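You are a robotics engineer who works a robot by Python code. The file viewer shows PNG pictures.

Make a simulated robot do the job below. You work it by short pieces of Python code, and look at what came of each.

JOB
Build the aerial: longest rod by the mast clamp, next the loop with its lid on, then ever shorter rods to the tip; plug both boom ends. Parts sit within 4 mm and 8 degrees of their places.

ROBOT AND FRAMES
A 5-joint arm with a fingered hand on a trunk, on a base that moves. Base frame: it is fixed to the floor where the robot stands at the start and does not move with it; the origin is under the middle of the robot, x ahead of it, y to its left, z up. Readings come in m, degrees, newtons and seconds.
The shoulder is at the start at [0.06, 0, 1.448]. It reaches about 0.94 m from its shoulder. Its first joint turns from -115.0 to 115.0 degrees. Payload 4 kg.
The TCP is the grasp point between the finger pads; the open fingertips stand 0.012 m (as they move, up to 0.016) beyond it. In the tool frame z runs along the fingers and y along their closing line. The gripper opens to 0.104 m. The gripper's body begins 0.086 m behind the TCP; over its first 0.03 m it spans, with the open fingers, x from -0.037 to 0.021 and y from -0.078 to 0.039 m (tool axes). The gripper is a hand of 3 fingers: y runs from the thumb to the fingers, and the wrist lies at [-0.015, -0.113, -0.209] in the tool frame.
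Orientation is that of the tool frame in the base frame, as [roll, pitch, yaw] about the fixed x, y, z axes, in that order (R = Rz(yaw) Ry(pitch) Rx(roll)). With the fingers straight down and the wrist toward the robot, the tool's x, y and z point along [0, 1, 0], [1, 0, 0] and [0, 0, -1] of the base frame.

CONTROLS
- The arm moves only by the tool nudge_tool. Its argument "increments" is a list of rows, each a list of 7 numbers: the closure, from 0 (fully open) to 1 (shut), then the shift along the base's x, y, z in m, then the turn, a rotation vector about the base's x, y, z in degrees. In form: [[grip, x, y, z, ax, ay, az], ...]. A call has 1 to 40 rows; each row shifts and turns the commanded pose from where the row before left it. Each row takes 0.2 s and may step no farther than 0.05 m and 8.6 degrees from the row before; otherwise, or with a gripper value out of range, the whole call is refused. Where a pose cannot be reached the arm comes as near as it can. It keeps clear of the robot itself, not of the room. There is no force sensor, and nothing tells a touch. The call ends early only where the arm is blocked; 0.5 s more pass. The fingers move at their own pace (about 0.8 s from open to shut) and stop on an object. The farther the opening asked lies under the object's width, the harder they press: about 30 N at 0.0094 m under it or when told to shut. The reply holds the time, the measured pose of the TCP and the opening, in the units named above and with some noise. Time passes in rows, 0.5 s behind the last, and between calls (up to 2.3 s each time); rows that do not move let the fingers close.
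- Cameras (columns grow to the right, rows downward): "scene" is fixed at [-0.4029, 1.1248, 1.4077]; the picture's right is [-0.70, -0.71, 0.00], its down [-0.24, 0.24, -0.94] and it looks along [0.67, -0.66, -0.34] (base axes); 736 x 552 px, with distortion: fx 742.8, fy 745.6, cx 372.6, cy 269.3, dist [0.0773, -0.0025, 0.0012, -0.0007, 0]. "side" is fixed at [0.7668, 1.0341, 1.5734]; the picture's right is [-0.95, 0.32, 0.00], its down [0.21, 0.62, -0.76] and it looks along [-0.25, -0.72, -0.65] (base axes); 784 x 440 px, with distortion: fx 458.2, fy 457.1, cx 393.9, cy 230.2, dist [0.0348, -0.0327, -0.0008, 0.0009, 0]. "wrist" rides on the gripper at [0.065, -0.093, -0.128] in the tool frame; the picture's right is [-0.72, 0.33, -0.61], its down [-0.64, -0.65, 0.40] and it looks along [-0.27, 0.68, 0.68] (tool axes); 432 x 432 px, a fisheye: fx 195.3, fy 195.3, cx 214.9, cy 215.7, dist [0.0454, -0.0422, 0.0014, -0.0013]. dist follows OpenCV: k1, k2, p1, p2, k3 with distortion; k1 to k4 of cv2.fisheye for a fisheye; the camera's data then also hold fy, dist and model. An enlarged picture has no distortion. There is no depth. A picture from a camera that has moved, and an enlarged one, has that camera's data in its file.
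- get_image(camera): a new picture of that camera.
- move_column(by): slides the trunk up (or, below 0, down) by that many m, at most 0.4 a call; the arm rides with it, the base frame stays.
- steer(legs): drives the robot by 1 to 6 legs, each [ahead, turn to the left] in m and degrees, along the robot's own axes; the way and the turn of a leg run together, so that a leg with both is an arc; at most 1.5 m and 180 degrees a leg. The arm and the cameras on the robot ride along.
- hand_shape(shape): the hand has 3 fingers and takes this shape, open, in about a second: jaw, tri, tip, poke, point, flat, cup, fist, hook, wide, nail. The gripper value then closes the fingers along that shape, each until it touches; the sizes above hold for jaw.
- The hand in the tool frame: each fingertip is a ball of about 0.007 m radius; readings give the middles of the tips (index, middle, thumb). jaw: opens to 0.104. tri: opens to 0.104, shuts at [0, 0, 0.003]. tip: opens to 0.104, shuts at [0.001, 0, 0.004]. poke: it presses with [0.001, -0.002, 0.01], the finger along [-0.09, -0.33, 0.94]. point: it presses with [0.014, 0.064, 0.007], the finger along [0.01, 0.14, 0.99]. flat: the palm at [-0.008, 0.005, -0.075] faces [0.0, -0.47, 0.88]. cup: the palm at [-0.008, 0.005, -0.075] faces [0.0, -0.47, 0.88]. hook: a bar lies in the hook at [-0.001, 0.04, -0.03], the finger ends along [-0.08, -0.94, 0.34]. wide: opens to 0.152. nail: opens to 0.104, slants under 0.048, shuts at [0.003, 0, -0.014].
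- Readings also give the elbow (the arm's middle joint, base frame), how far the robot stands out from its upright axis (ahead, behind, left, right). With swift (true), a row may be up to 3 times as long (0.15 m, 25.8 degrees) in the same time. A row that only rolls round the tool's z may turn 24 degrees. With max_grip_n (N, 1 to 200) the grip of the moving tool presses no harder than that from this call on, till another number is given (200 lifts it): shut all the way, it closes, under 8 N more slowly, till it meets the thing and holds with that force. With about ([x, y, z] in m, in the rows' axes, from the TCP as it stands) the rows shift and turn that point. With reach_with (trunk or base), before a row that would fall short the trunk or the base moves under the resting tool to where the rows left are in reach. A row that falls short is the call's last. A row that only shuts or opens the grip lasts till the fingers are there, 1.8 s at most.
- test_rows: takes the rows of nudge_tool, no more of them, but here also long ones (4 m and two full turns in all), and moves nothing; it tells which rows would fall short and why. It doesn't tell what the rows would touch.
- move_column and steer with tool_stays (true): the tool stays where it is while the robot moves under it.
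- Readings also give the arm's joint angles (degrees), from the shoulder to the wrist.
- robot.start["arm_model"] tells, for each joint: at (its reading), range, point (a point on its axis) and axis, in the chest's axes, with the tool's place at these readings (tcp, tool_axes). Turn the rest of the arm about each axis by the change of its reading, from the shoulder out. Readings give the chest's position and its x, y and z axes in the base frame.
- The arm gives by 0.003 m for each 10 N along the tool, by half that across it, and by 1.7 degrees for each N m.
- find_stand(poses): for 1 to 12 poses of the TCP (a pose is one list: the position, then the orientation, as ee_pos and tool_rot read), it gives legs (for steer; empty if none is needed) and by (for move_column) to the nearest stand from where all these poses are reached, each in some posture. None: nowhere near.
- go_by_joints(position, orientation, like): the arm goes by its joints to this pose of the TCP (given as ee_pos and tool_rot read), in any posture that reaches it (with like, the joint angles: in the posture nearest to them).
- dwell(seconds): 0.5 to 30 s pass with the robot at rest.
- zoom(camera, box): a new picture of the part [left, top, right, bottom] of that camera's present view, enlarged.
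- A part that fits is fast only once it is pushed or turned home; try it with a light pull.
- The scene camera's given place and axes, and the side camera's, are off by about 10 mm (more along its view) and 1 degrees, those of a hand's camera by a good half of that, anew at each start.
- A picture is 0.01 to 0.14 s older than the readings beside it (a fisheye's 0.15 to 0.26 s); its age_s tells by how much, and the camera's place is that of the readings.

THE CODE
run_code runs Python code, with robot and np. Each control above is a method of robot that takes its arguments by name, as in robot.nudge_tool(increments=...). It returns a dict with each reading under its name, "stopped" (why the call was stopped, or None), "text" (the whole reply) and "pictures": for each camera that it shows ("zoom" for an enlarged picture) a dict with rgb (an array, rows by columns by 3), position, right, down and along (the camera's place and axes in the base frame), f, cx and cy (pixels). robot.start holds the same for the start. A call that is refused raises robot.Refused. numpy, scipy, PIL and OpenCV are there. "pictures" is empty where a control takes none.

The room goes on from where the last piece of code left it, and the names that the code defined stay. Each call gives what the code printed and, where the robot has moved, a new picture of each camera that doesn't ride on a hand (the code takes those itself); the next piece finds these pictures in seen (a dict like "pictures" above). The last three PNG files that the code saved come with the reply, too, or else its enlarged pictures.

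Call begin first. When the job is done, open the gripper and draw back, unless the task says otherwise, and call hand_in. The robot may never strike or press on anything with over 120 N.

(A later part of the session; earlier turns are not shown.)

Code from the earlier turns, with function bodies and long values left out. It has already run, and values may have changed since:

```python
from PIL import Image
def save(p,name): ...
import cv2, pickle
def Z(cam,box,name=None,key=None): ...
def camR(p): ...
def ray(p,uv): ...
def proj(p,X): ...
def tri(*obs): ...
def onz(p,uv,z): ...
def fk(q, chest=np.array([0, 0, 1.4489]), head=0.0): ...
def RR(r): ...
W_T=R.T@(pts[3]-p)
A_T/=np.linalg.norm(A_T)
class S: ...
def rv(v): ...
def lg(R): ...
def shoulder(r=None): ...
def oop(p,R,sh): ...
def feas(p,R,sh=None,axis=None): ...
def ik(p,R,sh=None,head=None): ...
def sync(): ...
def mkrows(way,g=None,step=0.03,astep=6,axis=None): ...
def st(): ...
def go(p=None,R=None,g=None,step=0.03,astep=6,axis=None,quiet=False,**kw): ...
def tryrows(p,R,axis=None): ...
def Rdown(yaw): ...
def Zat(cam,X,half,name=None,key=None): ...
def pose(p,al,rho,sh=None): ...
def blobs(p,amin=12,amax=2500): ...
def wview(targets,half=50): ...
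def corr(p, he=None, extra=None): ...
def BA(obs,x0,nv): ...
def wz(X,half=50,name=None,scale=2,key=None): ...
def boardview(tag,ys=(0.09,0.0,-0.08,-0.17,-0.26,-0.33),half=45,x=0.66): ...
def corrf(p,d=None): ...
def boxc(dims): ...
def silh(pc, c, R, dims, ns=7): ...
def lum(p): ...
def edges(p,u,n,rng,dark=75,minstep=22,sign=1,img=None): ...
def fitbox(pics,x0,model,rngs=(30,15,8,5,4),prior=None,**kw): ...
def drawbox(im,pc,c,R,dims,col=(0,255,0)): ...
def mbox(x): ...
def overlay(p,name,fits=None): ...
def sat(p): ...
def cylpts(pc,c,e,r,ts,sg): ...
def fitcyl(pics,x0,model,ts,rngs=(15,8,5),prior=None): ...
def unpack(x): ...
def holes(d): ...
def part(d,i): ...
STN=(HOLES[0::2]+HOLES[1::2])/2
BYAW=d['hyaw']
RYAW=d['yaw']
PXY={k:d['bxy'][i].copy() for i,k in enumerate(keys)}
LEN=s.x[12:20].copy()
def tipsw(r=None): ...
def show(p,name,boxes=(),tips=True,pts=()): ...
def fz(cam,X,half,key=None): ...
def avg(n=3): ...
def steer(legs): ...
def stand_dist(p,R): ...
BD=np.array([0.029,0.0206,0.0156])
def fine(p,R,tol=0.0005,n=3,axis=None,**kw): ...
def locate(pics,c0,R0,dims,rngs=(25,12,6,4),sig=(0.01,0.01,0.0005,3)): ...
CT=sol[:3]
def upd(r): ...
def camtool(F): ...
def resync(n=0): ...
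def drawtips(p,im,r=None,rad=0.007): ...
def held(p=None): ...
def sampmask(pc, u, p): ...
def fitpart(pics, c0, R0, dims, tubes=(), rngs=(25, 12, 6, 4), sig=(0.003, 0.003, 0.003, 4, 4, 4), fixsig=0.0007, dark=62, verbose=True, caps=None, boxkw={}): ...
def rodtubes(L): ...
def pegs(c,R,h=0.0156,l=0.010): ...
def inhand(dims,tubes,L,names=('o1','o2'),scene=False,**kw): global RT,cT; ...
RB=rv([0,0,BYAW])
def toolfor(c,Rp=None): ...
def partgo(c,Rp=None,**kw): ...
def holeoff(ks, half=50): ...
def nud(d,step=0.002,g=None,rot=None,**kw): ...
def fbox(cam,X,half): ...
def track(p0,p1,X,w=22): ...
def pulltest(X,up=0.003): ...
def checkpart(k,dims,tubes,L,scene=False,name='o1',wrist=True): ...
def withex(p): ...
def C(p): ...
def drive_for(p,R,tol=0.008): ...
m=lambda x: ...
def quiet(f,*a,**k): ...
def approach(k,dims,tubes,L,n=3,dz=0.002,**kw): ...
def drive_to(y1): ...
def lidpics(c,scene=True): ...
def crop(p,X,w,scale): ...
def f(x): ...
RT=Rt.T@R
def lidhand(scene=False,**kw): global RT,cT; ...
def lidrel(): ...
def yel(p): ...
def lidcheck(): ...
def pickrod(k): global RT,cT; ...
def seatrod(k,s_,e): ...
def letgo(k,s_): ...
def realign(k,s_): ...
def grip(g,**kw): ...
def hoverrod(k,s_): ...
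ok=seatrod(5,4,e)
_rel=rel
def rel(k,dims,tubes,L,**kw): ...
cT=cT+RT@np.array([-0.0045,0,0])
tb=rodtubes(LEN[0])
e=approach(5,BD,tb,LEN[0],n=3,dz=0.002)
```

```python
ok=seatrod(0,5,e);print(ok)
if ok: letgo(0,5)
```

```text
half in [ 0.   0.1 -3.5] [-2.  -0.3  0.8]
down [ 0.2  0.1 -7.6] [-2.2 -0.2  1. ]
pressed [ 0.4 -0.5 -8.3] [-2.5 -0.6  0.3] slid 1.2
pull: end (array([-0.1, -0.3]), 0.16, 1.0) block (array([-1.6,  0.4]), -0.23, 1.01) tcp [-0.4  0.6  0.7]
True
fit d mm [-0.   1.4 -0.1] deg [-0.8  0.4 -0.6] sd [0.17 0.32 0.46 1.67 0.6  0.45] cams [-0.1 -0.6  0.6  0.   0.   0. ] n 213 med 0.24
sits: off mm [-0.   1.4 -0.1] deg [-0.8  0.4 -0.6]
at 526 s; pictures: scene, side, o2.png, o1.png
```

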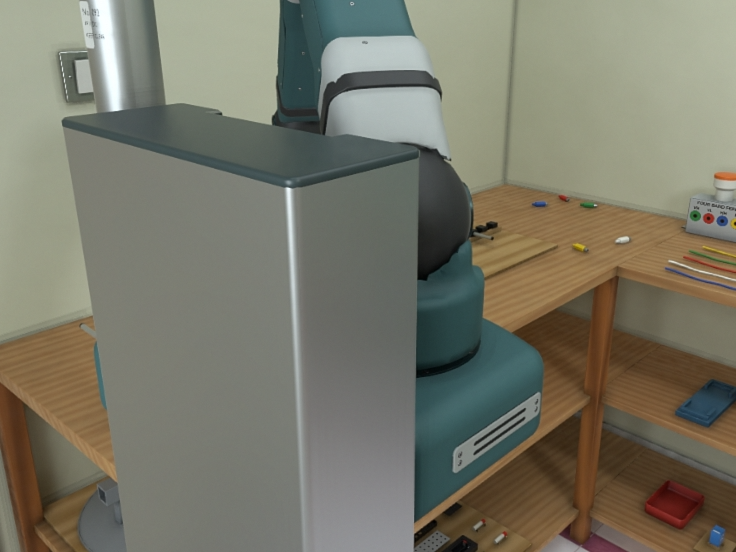

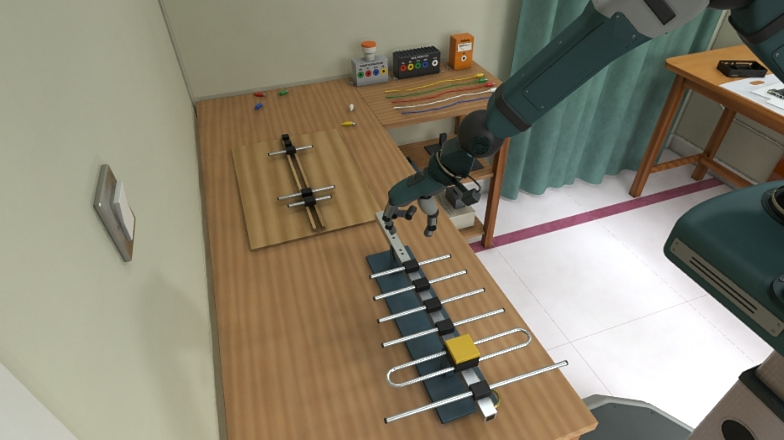

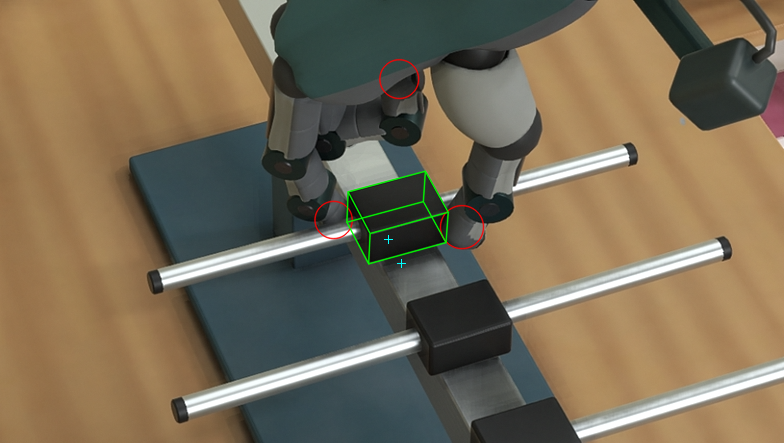

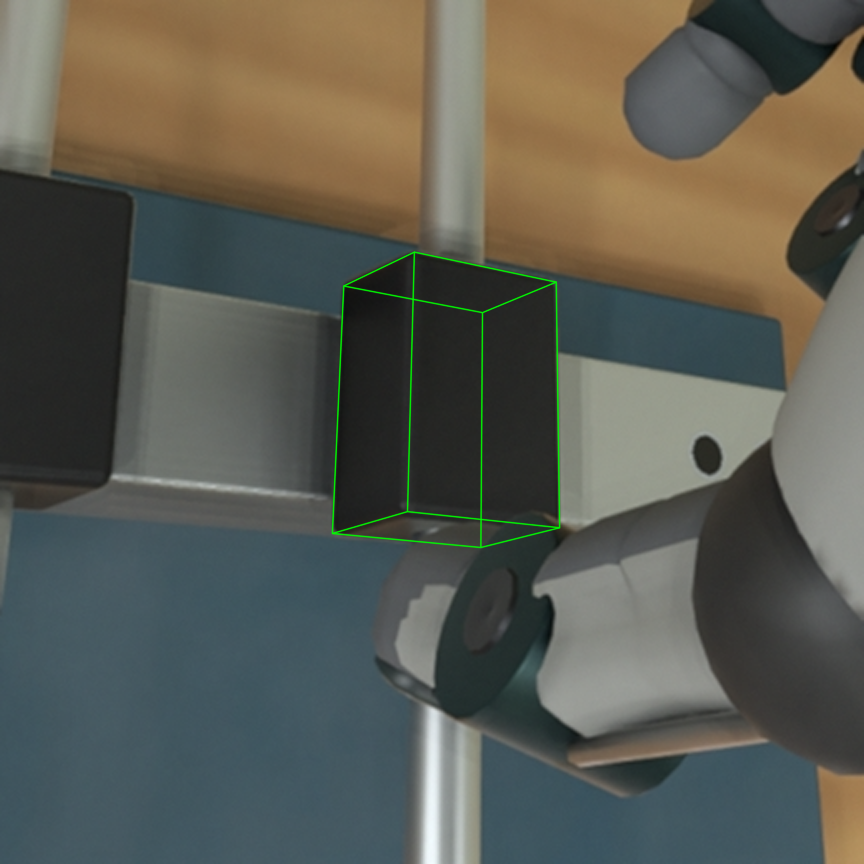

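```python
_inhand=inhand
def inhand(dims,tubes,L,**kw):
    global cT
    if np.allclose(cT,[0.0015,-0.0007,0.0045]):
        t=np.array(S.r['fingertips']);cT=np.array([0.0,(t[0,1]+t[2,1])/2+0.0008,0.0035])
    return _inhand(dims,tubes,L,**kw)
if pickrod(3): e=hoverrod(3,6)
```

```text
base [-0.0121, 0.3521, -88.7] tcp [ 0.5337 -0.0167  1.0015]
stand error 0.0044
fit d mm [ 0.5 -0.5 -0.1] deg [-0. -0.  0.] sd [0.19 0.27 0.41 0.2  0.18 0.15] cams [-0.4 -0.1  0.1  0.   0.   0. ] n 205 med 0.21
at grip mm [-0.3 -1.1  0.5]
gap 0.031 [ 0.0002  0.0212  0.0038 -0.0006 -0.0239  0.0031]
fit d mm [-0.5 -0.3 -1.4] deg [-1.2  0.6 -0.9] sd [0.22 0.28 0.36 1.24 0.35 0.3 ] cams [-0.  -0.2  0.2  0.   0.   0. ] n 191 med 0.28
cT mm [-0.5 -0.8  4.9] part rot vs boom [-1.5  0.4 -1. ]
base [-0.013, 0.6267, -88.6] tcp [0.5381 0.3052 0.979 ]
stand error -0.0003
fit d mm [0.5 0.  0.3] deg [-0.2  0.3 -0.2] sd [0.21 0.25 0.34 0.66 0.31 0.25] cams [-1.   0.5 -0.3  0.   0.   0. ] n 208 med 0.2
cT mm [-0.3 -0.4  4.5] part rot vs boom [-0.2  0.5 -0.2]
holes [(np.int64(12), [0.8, -0.2]), (np.int64(13), [0.8, -0.2]), (np.int64(12), [0.8, -0.3]), (np.int64(13), [0.7, -0.3])]
peg tips minus holes mm: wrist [ 1.4 -0.7 45.8] side [ 1.2 -0.5 45.5] gap 0.0276
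  e [-1.3  0.6 11.9] rot [-0.5  0.2 -0.1] gap 0.0276
  e [-1.9 -0.6  8.4] rot [-0.7  0.2 -0.1] gap 0.0276
  e [-1.5 -1.5  5.7] rot [-0.7  0.2 -0.1] gap 0.0276
mean e [-1.6 -0.5  5.7] [-0.7  0.2 -0.1]
at 554 s; pictures: scene, side, o3.png, o1.png, o2.png
```

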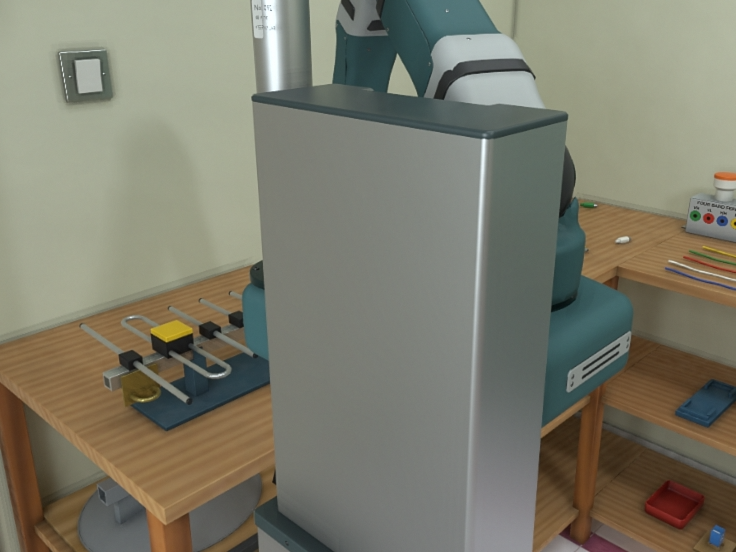

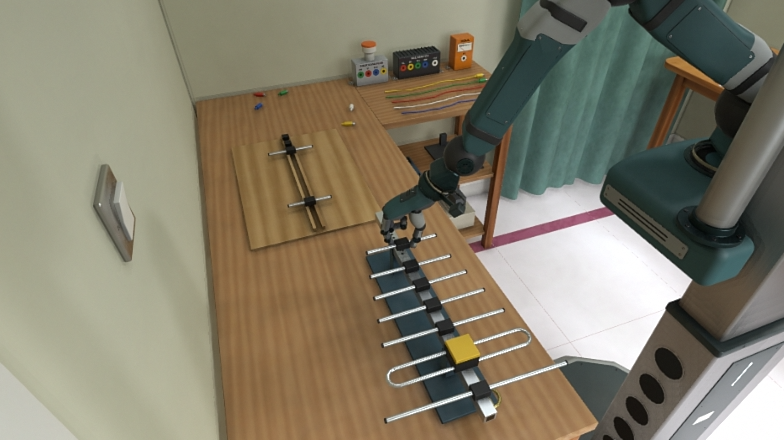

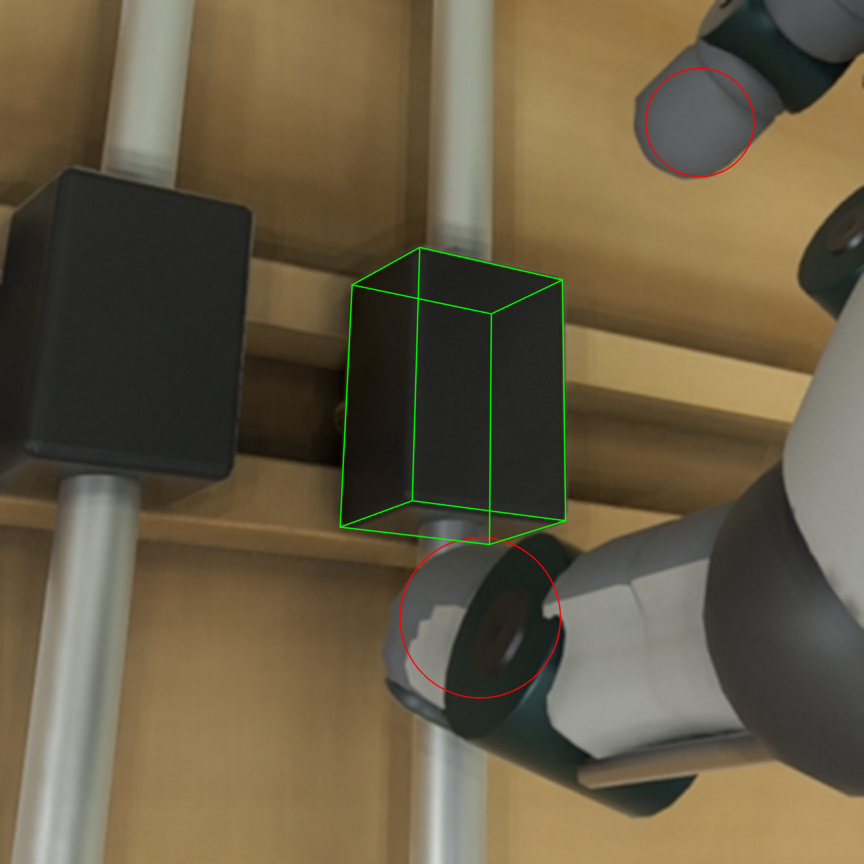

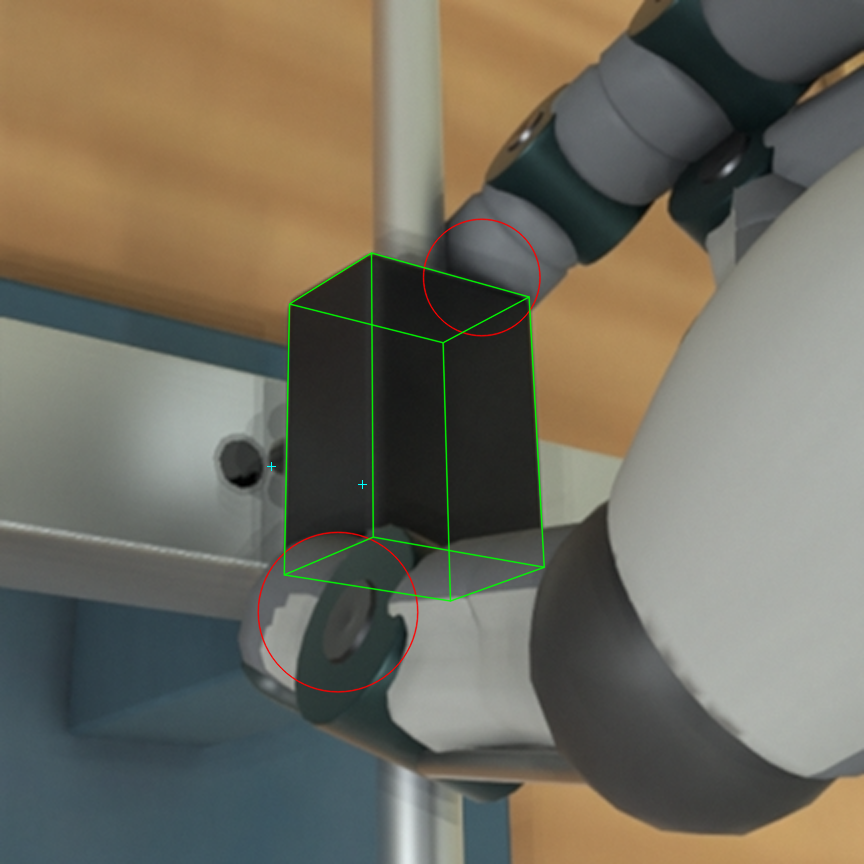

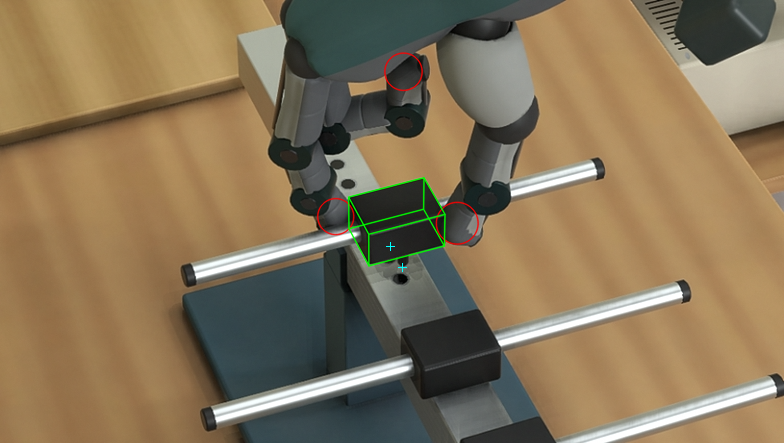

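```python
ok=seatrod(3,6,e);print(ok)
if ok:
    letgo(3,6)
    if pickrod(7): e=hoverrod(7,7)
```

```text
half in [-0.3 -0.2 -4.2] [-0.6  0.2  0.5]
down [-0.8 -0.2 -8.7] [-0.8  0.   0.8]
pressed [-0.1 -0.1 -7.9] [-1.2 -0.5  1.6] slid 1.8
pull: end (array([0.2, 0.2]), -0.1, 1.0) block (array([-1.6,  0.4]), -0.22, 1.01) tcp [-0.5  0.2  0.3]
True
fit d mm [0.2 0.3 0.5] deg [-1.1  0.4  0.9] sd [0.17 0.23 0.37 1.06 0.52 0.35] cams [-0.5  0.3 -0.2  0.   0.   0. ] n 236 med 0.18
sits: off mm [0.2 0.3 0.5] deg [-1.1  0.4  0.9]
base [-0.018, 0.1157, -90.4] tcp [ 0.5109 -0.1728  1.0035]
stand error -0.0011
fit d mm [ 0.9  0.1 -0.1] deg [-0.   0.   0.1] sd [0.16 0.23 0.35 0.2  0.18 0.15] cams [-1.  -0.1  0.3  0.   0.   0. ] n 203 med 0.21
at grip mm [ 0.3 -0.6  0.4]
gap 0.0279 [ 0.0013  0.0194  0.0035  0.     -0.0237  0.0029]
fit d mm [ 0.4  0.5 -0.2] deg [-0.1 -0.7 -1. ] sd [0.17 0.22 0.29 1.1  0.34 0.28] cams [-0.7 -0.5  1.2  0.   0.   0. ] n 206 med 0.19
cT mm [ 0.7 -1.3  3.7] part rot vs boom [ 0.2 -0.5 -1. ]
base [-0.0229, 0.5929, -90.0] tcp [0.5513 0.2831 0.9772]
stand error 0.0012
fit d mm [ 0.1 -0.  -0.1] deg [-0.3  0.1 -0.4] sd [0.18 0.23 0.3  0.68 0.31 0.26] cams [ 0.5 -0.3  0.   0.   0.   0. ] n 205 med 0.16
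cT mm [ 0.6 -1.2  3.8] part rot vs boom [-0.4  0.  -0.3]
holes [(np.int64(14), [-1.5, 0.4]), (np.int64(15), [-1.5, 0.4]), (np.int64(14), [-1.5, 0.3]), (np.int64(15), [-1.5, 0.4])]
peg tips minus holes mm: wrist [ 2.3 -0.5 48.6] side [ 1.3 -0.3 48.6] gap 0.0284
  e [ 0.3 -0.7 10.3] rot [-0.7  0.  -0.4] gap 0.0284
  e [-1.1 -1.5  7. ] rot [-0.9 -0.  -0.3] gap 0.0284
  e [-1.2 -0.   3.6] rot [-1.2 -0.  -0.4] gap 0.0284
mean e [-0.7 -0.7  3.9] [-0.9 -0.  -0.3]
at 599 s; pictures: scene, side, o3.png, o1.png, o2.png
```

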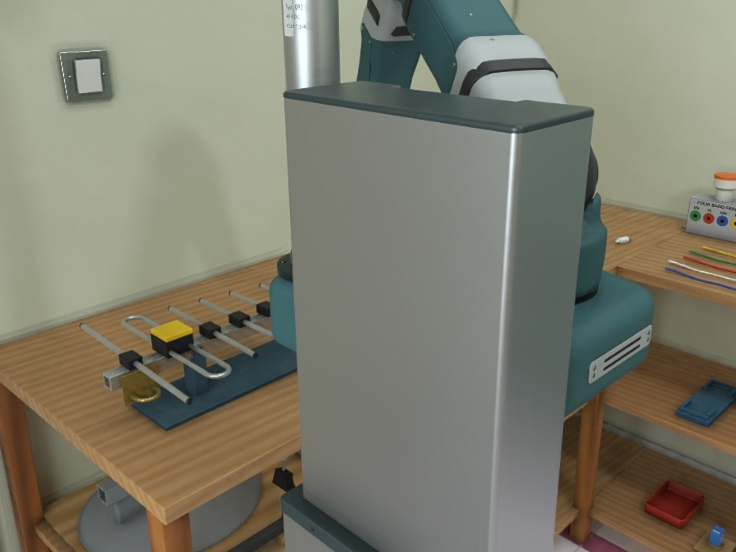

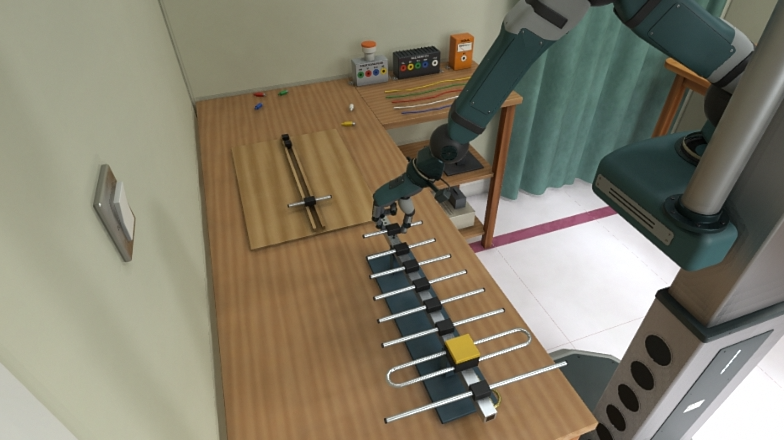

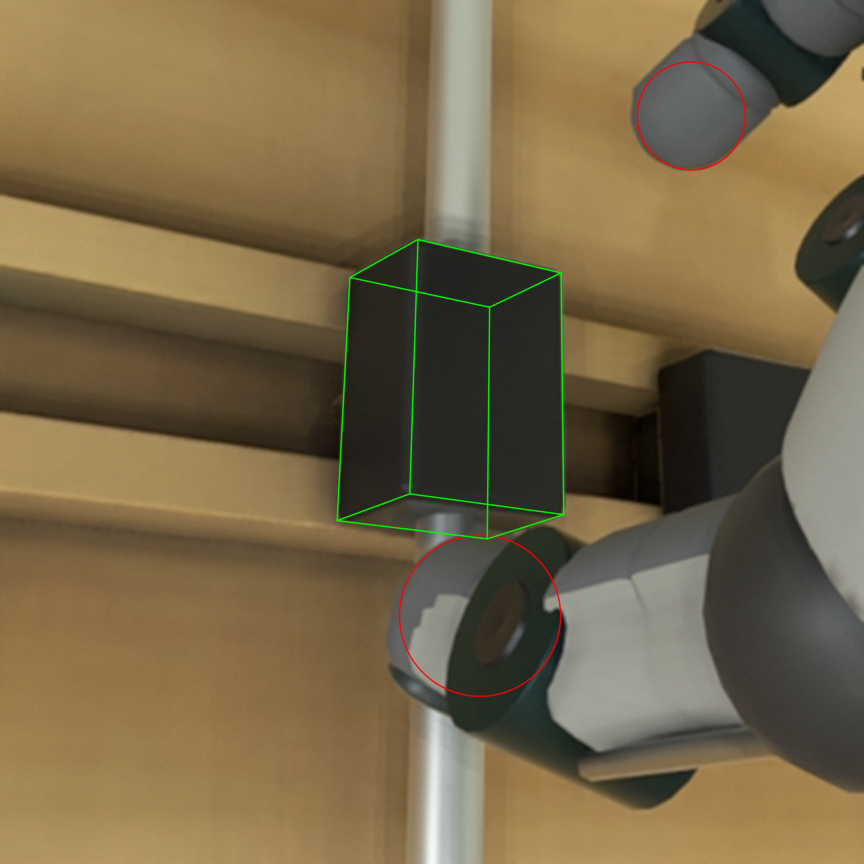

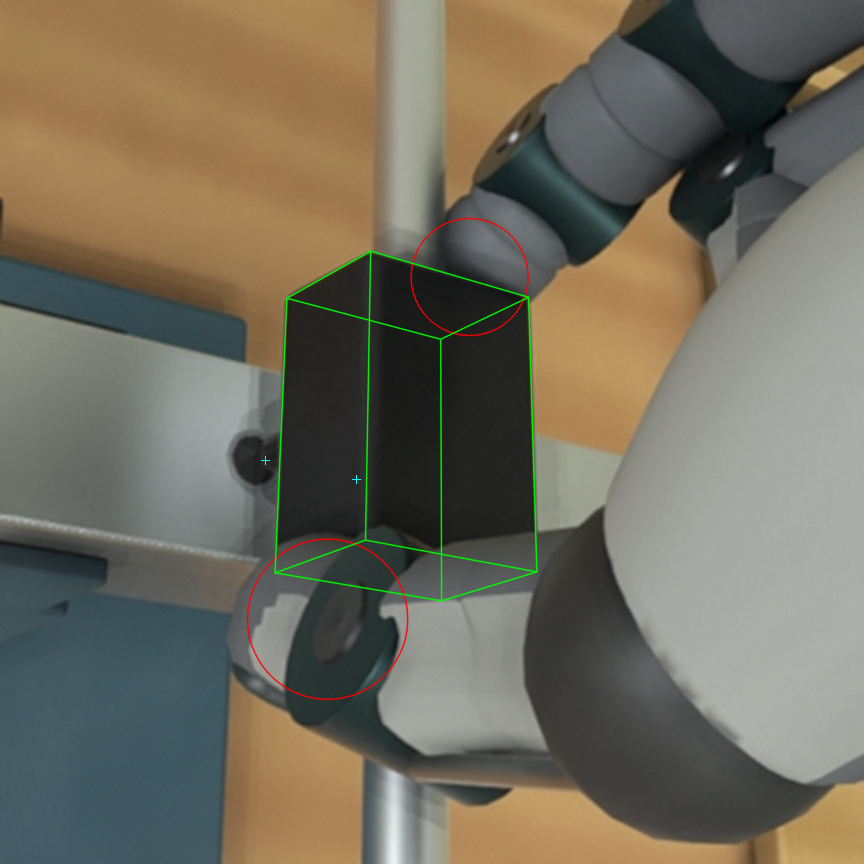

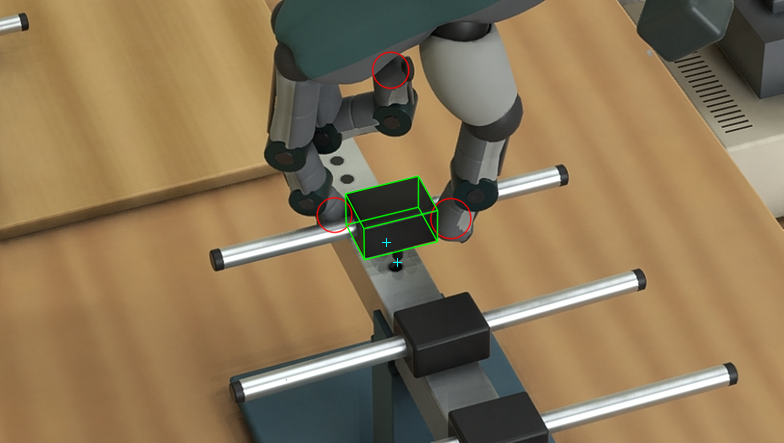

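```python
ok=seatrod(7,7,e);print(ok)
if ok:
    letgo(7,7)
    if pickrod(2): e=hoverrod(2,8)
```

```text
half in [-0.2 -0.1 -3.5] [-1.4 -0.1 -0.2]
down [-0.5 -0.2 -7.5] [-1.7 -0.1 -0.1]
pressed [-0.6 -1.4 -8.5] [-1.8 -0.1  0.1] slid 1.3
pull: end (array([ 0.1, -0.1]), 0.03, 1.0) block (array([-1.6,  0.4]), -0.21, 1.01) tcp [ 0.5 -1.   1.9]
True
fit d mm [0.4 0.6 0.2] deg [-1.6  0.5 -0.4] sd [0.19 0.27 0.42 1.05 0.46 0.32] cams [-0.7  0.1  0.1  0.   0.   0. ] n 256 med 0.12
sits: off mm [0.4 0.6 0.2] deg [-1.6  0.5 -0.4]
base [-0.0186, 0.3983, -88.2] tcp [0.5347 0.1143 1.0031]
base [-0.021, 0.3884, -88.3] tcp [0.5356 0.1059 1.0029]
stand error -0.0003
fit d mm [ 0.1  0.2 -0.1] deg [-0.  0. -0.] sd [0.19 0.26 0.39 0.2  0.19 0.17] cams [ 0. -0.  0.  0.  0.  0.] n 199 med 0.16
at grip mm [-0.2  0.2  0.8]
gap 0.0288 [-0.0002  0.0205  0.0041  0.0005 -0.0239  0.0027]
fit d mm [-0.6 -0.8 -0.5] deg [-2.2 -0.3  0.7] sd [0.18 0.24 0.31 1.18 0.54 0.44] cams [ 0.2 -0.6  0.9  0.   0.   0. ] n 188 med 0.22
cT mm [-0.9 -1.   4. ] part rot vs boom [-1.9 -0.5  0.3]
base [-0.0244, 0.5284, -88.5] tcp [0.5428 0.214  0.9759]
stand error 0.0016
fit d mm [0.  0.4 0.2] deg [-0.   0.1 -1.2] sd [0.17 0.22 0.31 0.66 0.33 0.26] cams [-0.5 -0.2  0.4  0.   0.   0. ] n 200 med 0.18
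cT mm [-0.6 -1.2  3.9] part rot vs boom [-0.3  0.2 -1. ]
holes [(np.int64(16), [-0.3, 0.6]), (np.int64(17), [-0.2, 0.6]), (np.int64(16), [-0.3, 0.6]), (np.int64(17), [-0.2, 0.6])]
peg tips minus holes mm: wrist [ 0.6 -1.5 47.5] side [-0.1 -1.1 47.8] gap 0.0286
  e [-1.2  0.3 10.2] rot [-0.5  0.1 -0.7] gap 0.0286
  e [-0.3  2.3  8.7] rot [-0.7  0.1 -0.6] gap 0.0286
  e [-0.7  0.9  5. ] rot [-0.8  0.1 -0.7] gap 0.0286
mean e [-0.7  1.2  5. ] [-0.7  0.1 -0.6]
at 642 s; pictures: scene, side, o3.png, o1.png, o2.png
```

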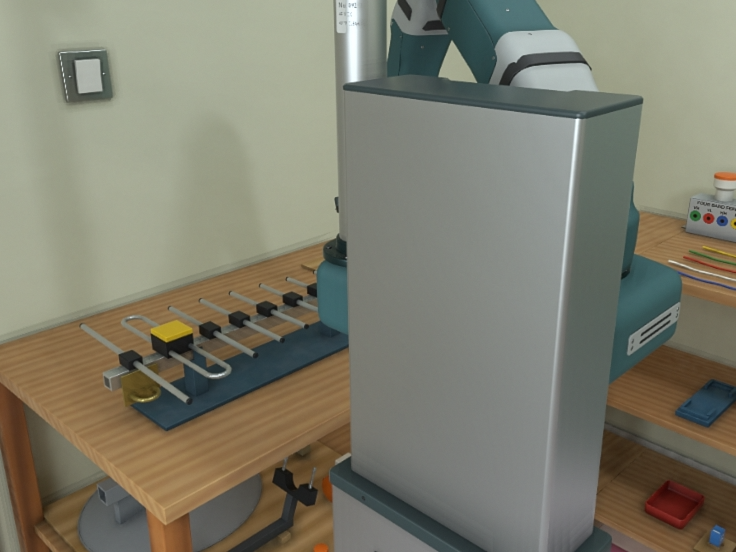

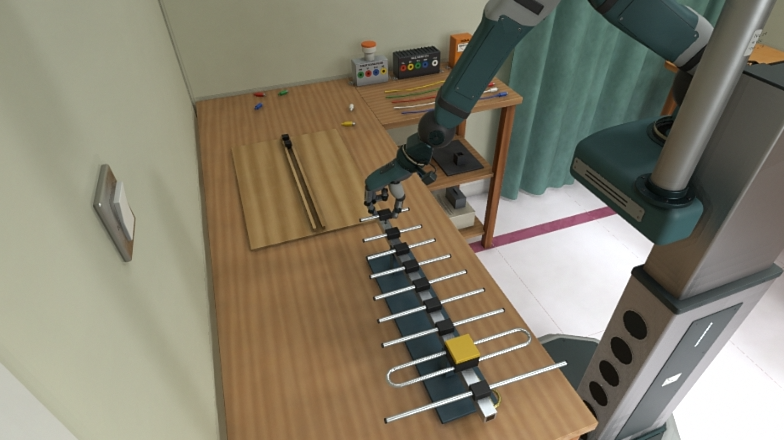

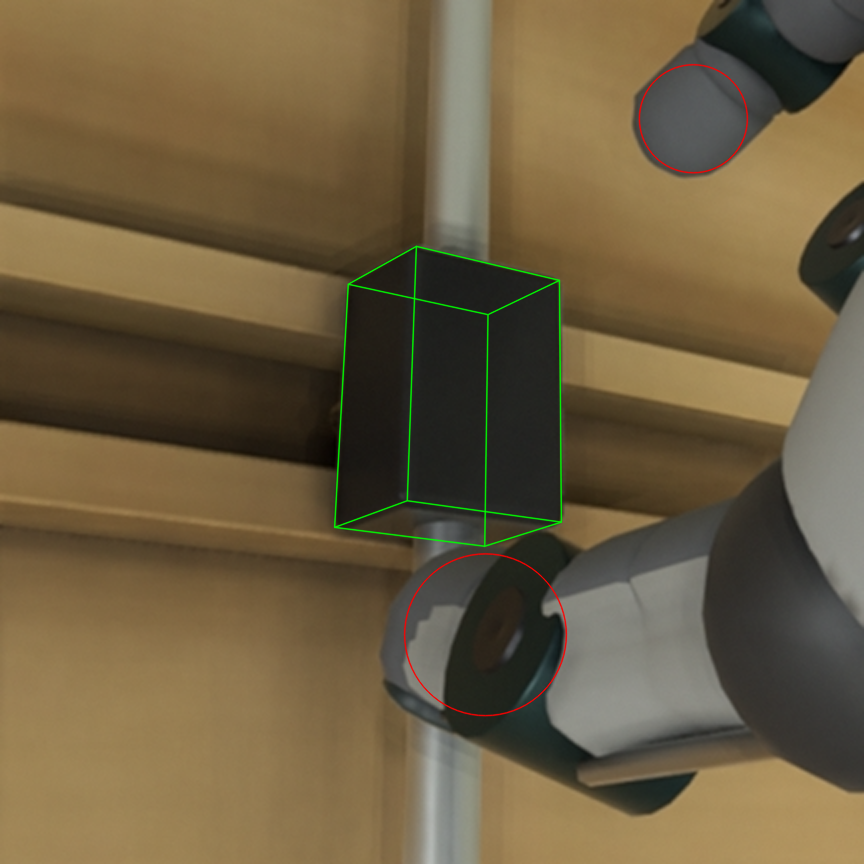

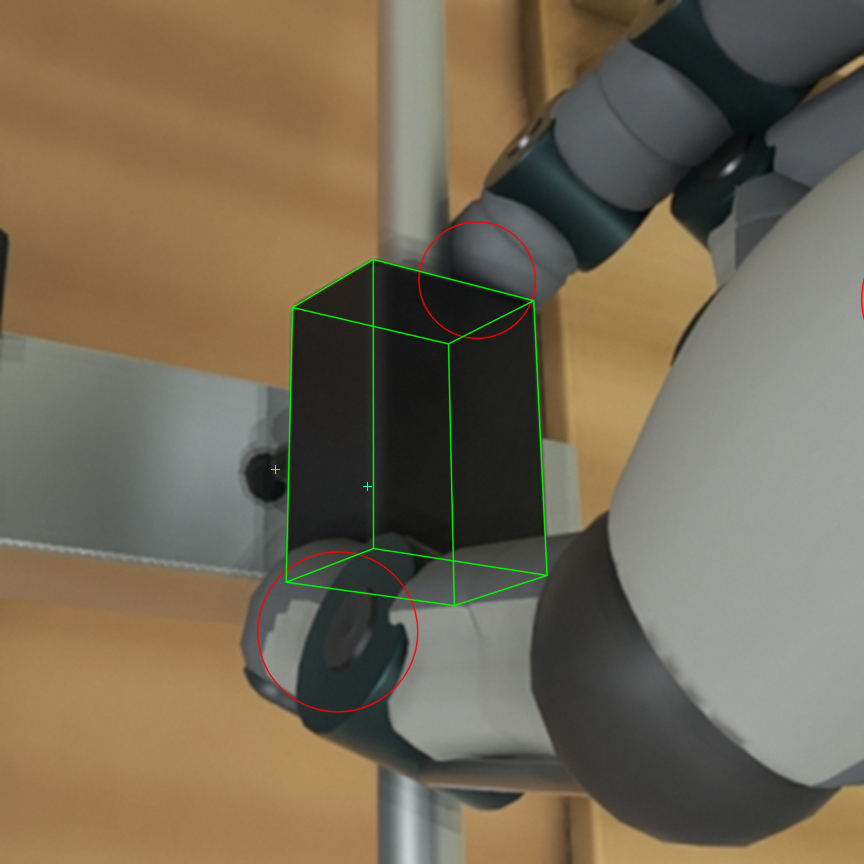

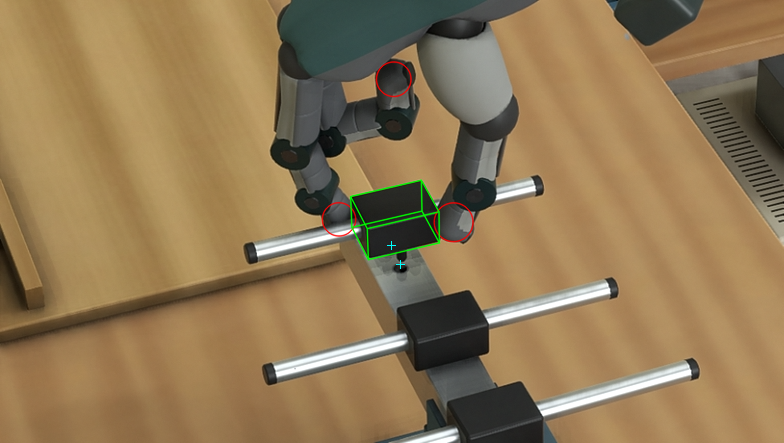

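```python
ok=seatrod(2,8,e);print(ok)
if ok: letgo(2,8)
```

```text
half in [-0.1 -0.7 -3.1] [-1.1  0.3 -0.5]
down [-0.2 -0.2 -7. ] [-1.4  0.2 -0.3]
pressed [-0.4  0.5 -8.2] [-1.6 -0.3 -0.7] slid 1.3
pull: end (array([-0.1, -0.2]), 0.1, 1.0) block (array([-1.7,  0.4]), -0.2, 1.01) tcp [0.5 0.4 1. ]
True
fit d mm [-0.7  1.7  0.4] deg [-0.5 -0.1 -0.9] sd [0.21 0.29 0.47 1.06 0.5  0.33] cams [ 0.3 -0.4  0.3  0.   0.   0. ] n 236 med 0.12
sits: off mm [-0.7  1.7  0.4] deg [-0.5 -0.1 -0.9]
at 657 s; pictures: scene, side, o2.png, o1.png
```

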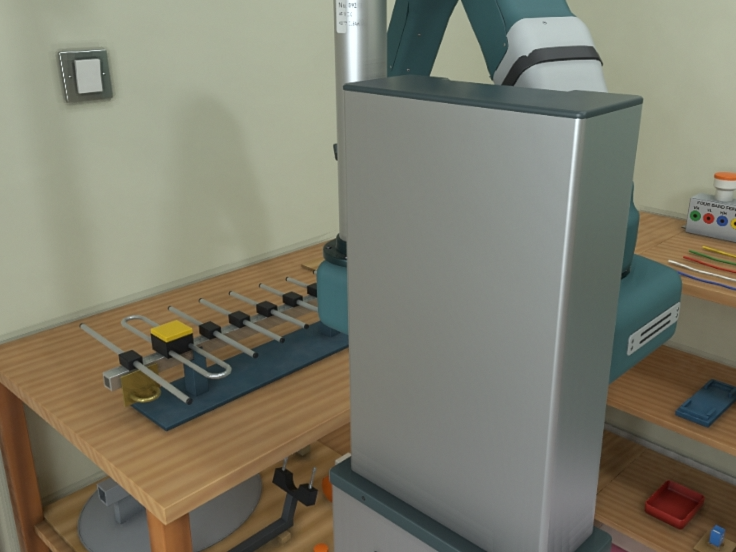

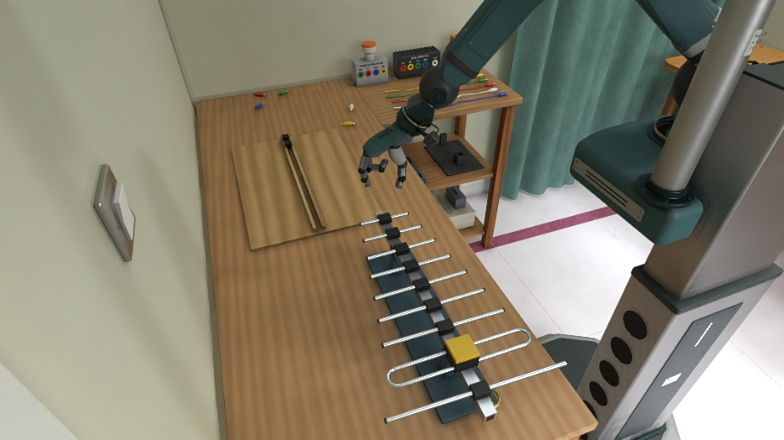

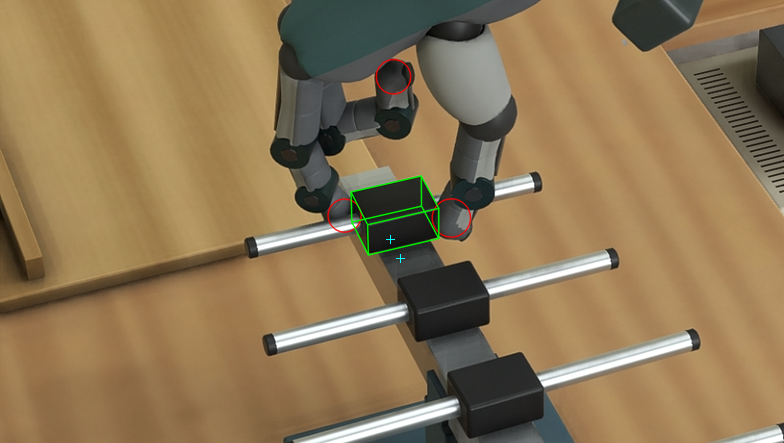

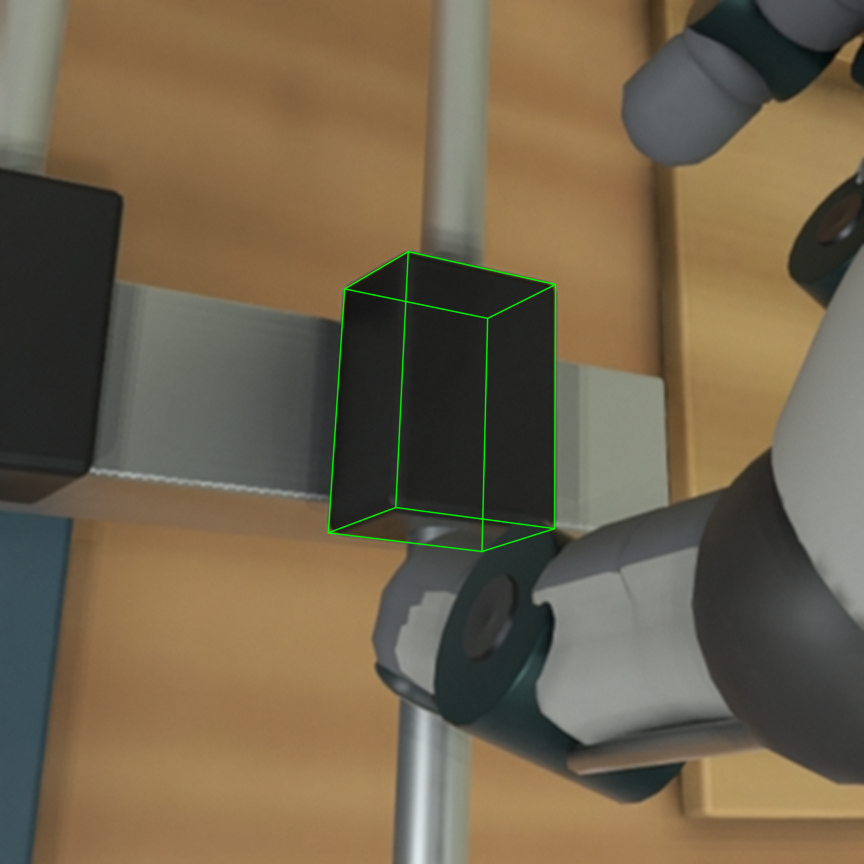

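```python
def Rlean(h,th): # closing line horizontal with heading h, fingers leaning by th toward the left of that heading
    return rv([0,0,h])@rv([th,0,0])@Rdown(0)
def base_y(p,R,head,x=-0.015):
    w=p+R@W_T;a=R@A_T;sx=x+0.06*np.cos(np.radians(head));sy=w[1]-(w[0]-sx)*a[1]/a[0]
    return sy-0.06*np.sin(np.radians(head)),np.array([sx,sy])
def plan(name,p,R,head,zs=1.23):
    p=np.array(p);y,sxy=base_y(p,R,head);cam=p+R@CT
    print(name,'base y',round(y,3),'cam',cam.round(3),ik(p,R,np.r_[sxy,zs],head))
for th in(-30,-35,-40):plan(f'p1 {th}',[*PXY['p1'],0.831],Rlean(RYAW,th),-20,1.18)
for th in(50,55,60):plan(f'p0 {th}',[*PXY['p0'],0.829],Rlean(RYAW-90,th),-20,1.18)
for th in(10,15,20):plan(f'tip {th}',[0.524,0.197,0.885],Rlean(BYAW,th),-20,1.18)
for th in(-30,-35,-40):plan(f'clamp {th}',[0.514,0.75,0.885],Rlean(BYAW,th),-89,1.18)
print(Rlean(RYAW-90,50))
```

```text
p1 -30 base y 0.085 cam [ 0.573 -0.234  0.909] (array([ 12.6,  72.1,  63.9,  -2.2, -43.8]), 0.0, 0.628)
p1 -35 base y 0.15 cam [ 0.573 -0.228  0.899] (array([ 16.3,  78.4,  51.8,   0.7, -49.3]), 0.0, 0.657)
p1 -40 base y 0.21 cam [ 0.573 -0.222  0.887] (array([ 19.5,  88.2,  33.2,   6.4, -54.3]), 0.0, 0.686)
p0 50 base y 0.254 cam [ 0.61  -0.217  0.961] (array([ 23.6,  86.2,  46.5, -11.8,  63.2]), 0.0, 0.667)
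p0 55 base y 0.217 cam [ 0.598 -0.217  0.956] (array([ 21.6,  82.4,  58.4, -23.5,  67.2]), 0.0, 0.642)
p0 60 base y 0.188 cam [ 0.588 -0.217  0.949] (array([ 20.1,  81.2,  65. , -32.7,  70.8]), 0.0, 0.625)
tip 10 base y 0.072 cam [0.43  0.237 1.022] (array([-34. ,  39.6, 123.9, -21.6,  16.3]), 0.0, 0.392)
tip 15 base y 0.012 cam [0.431 0.225 1.025] (array([-40. ,  41.3, 121.2, -22. ,  24. ]), 0.0, 0.406)
tip 20 base y -0.047 cam [0.431 0.212 1.028] (array([-45.4,  43.6, 117.6, -22.6,  31.2]), 0.0, 0.423)
clamp -30 base y 1.163 cam [0.419 0.869 0.963] (array([-56.5,  50.6, 100.6, -17.4, -43.8]), 0.0, 0.501)
clamp -35 base y 1.218 cam [0.419 0.875 0.953] (array([-52.8,  54. ,  95. , -18. , -49.3]), 0.0, 0.524)
clamp -40 base y 1.27 cam [0.419 0.88  0.941] (array([-49.6,  57.7,  88.8, -18.7, -54.3]), 0.0, 0.548)
[[ 0.6427  0.0169  0.7659]
 [ 0.0109 -0.9999  0.013 ]
 [ 0.766   0.     -0.6428]]
at 657 s; pictures: none, as the robot has not moved
```

```python
go(S.p+[0,0,0.08],quiet=True);resync()
drive_to(0.15)
upd(robot.move_column(by=-0.05));resync()
steer([[0,-20-S.r['robot x, y, heading'][2]]])
TIP=STN[8]+RB@[0,-0.038,-0.010];CLP=STN[0]+RB@[0,0.037,-0.010]
TV=[]
for q in [([0.50,0.13,1.0],30,-40),([0.52,0.12,0.96],35,-75),([0.56,0.12,0.95],25,-100)]:
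    p,R=pose(*q);print(ik(p,R),(p+R@CT).round(3));go(p,R,quiet=True);resync();TV.append(wz(TIP,36))
Image.fromarray(np.hstack([cv2.resize(show(z,None,[(TIP,RB,[0.02,0.0001,0.02])],tips=False),(600,600)) for z in TV])).save('o1.png')
```

```text
base [-0.0129, 0.1526, -88.5] tcp [ 0.533  -0.1344  1.0837]
base [-0.0088, 0.1492, -19.5] tcp [0.4543 0.5558 1.0333]
(array([-20.6,  16.9, 128.5,   4.6, -40. ]), 0.0, 0.369) [0.386 0.179 1.117]
(array([-21.7,  24.3, 131. , -10.3, -75. ]), 0.0, 0.356) [0.378 0.134 1.054]
(array([ -22.3,   30.7,  118.4,    5.9, -100. ]), 0.0, 0.42) [0.435 0.106 1.066]
at 676 s; pictures: scene, side, o1.png
```

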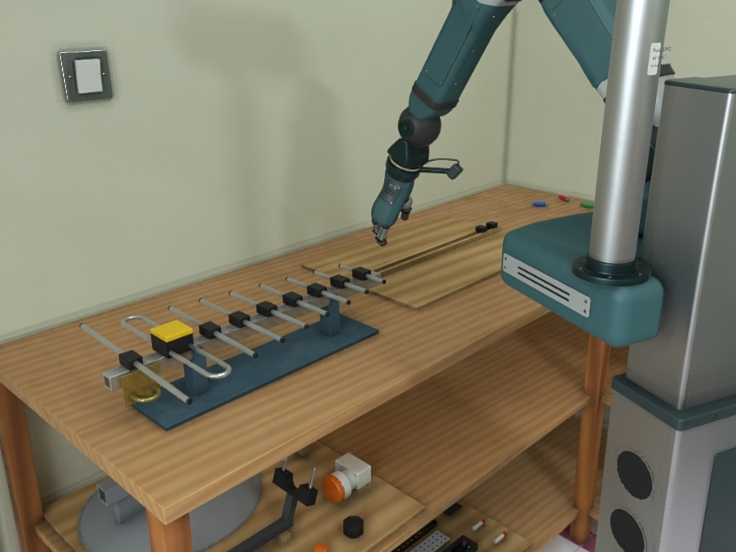

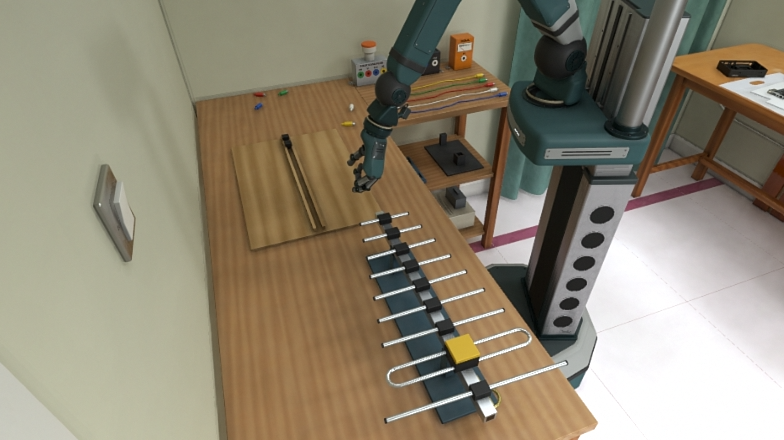

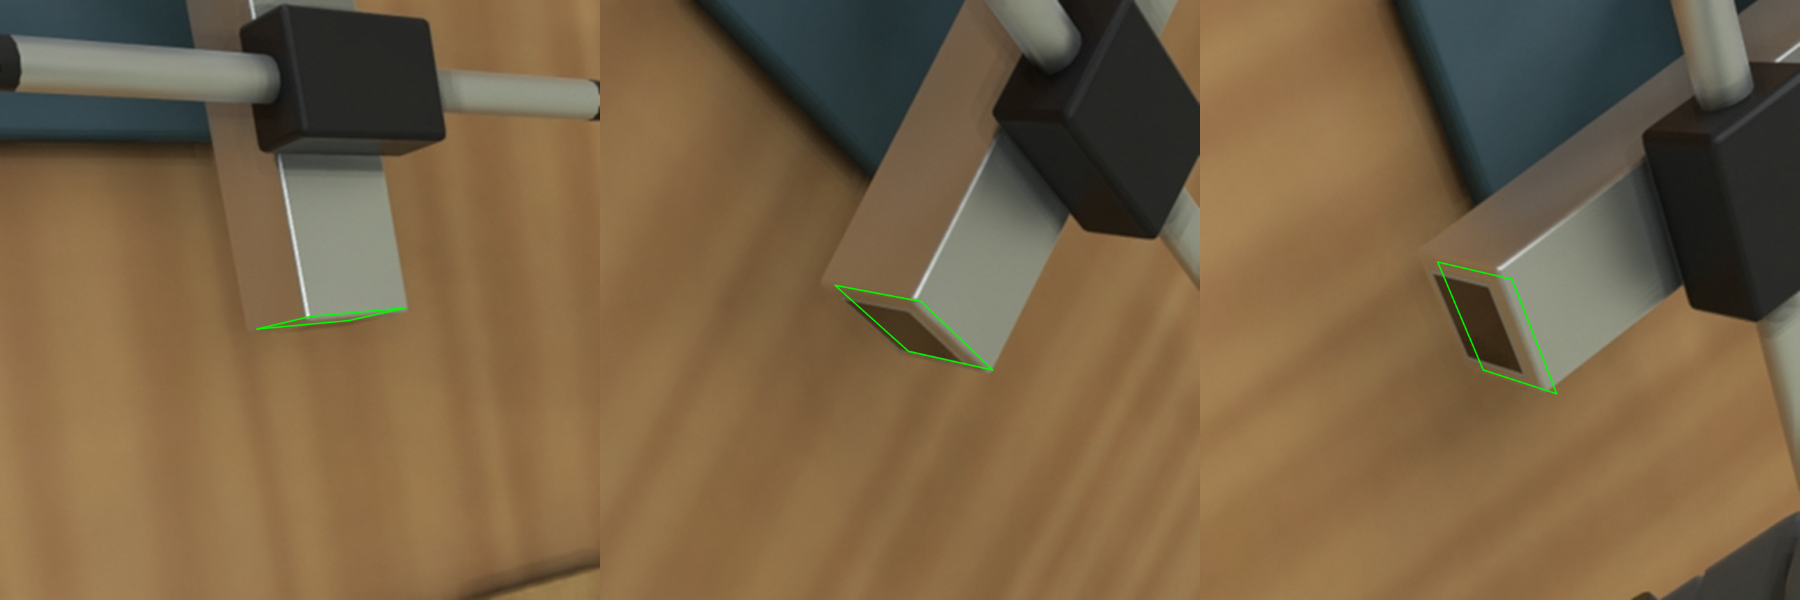

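```python
E1=crop(fz('scene',CLP,62),CLP,100,4);E2=crop(fz('side',CLP,66),CLP,100,4);E3=crop(TV[2],TIP,200,2)
save(E1,'o1.png');save(E2,'o2.png');save(E3,'o3.png')
```

```text
at 676 s; pictures: o1.png, o2.png, o3.png
```

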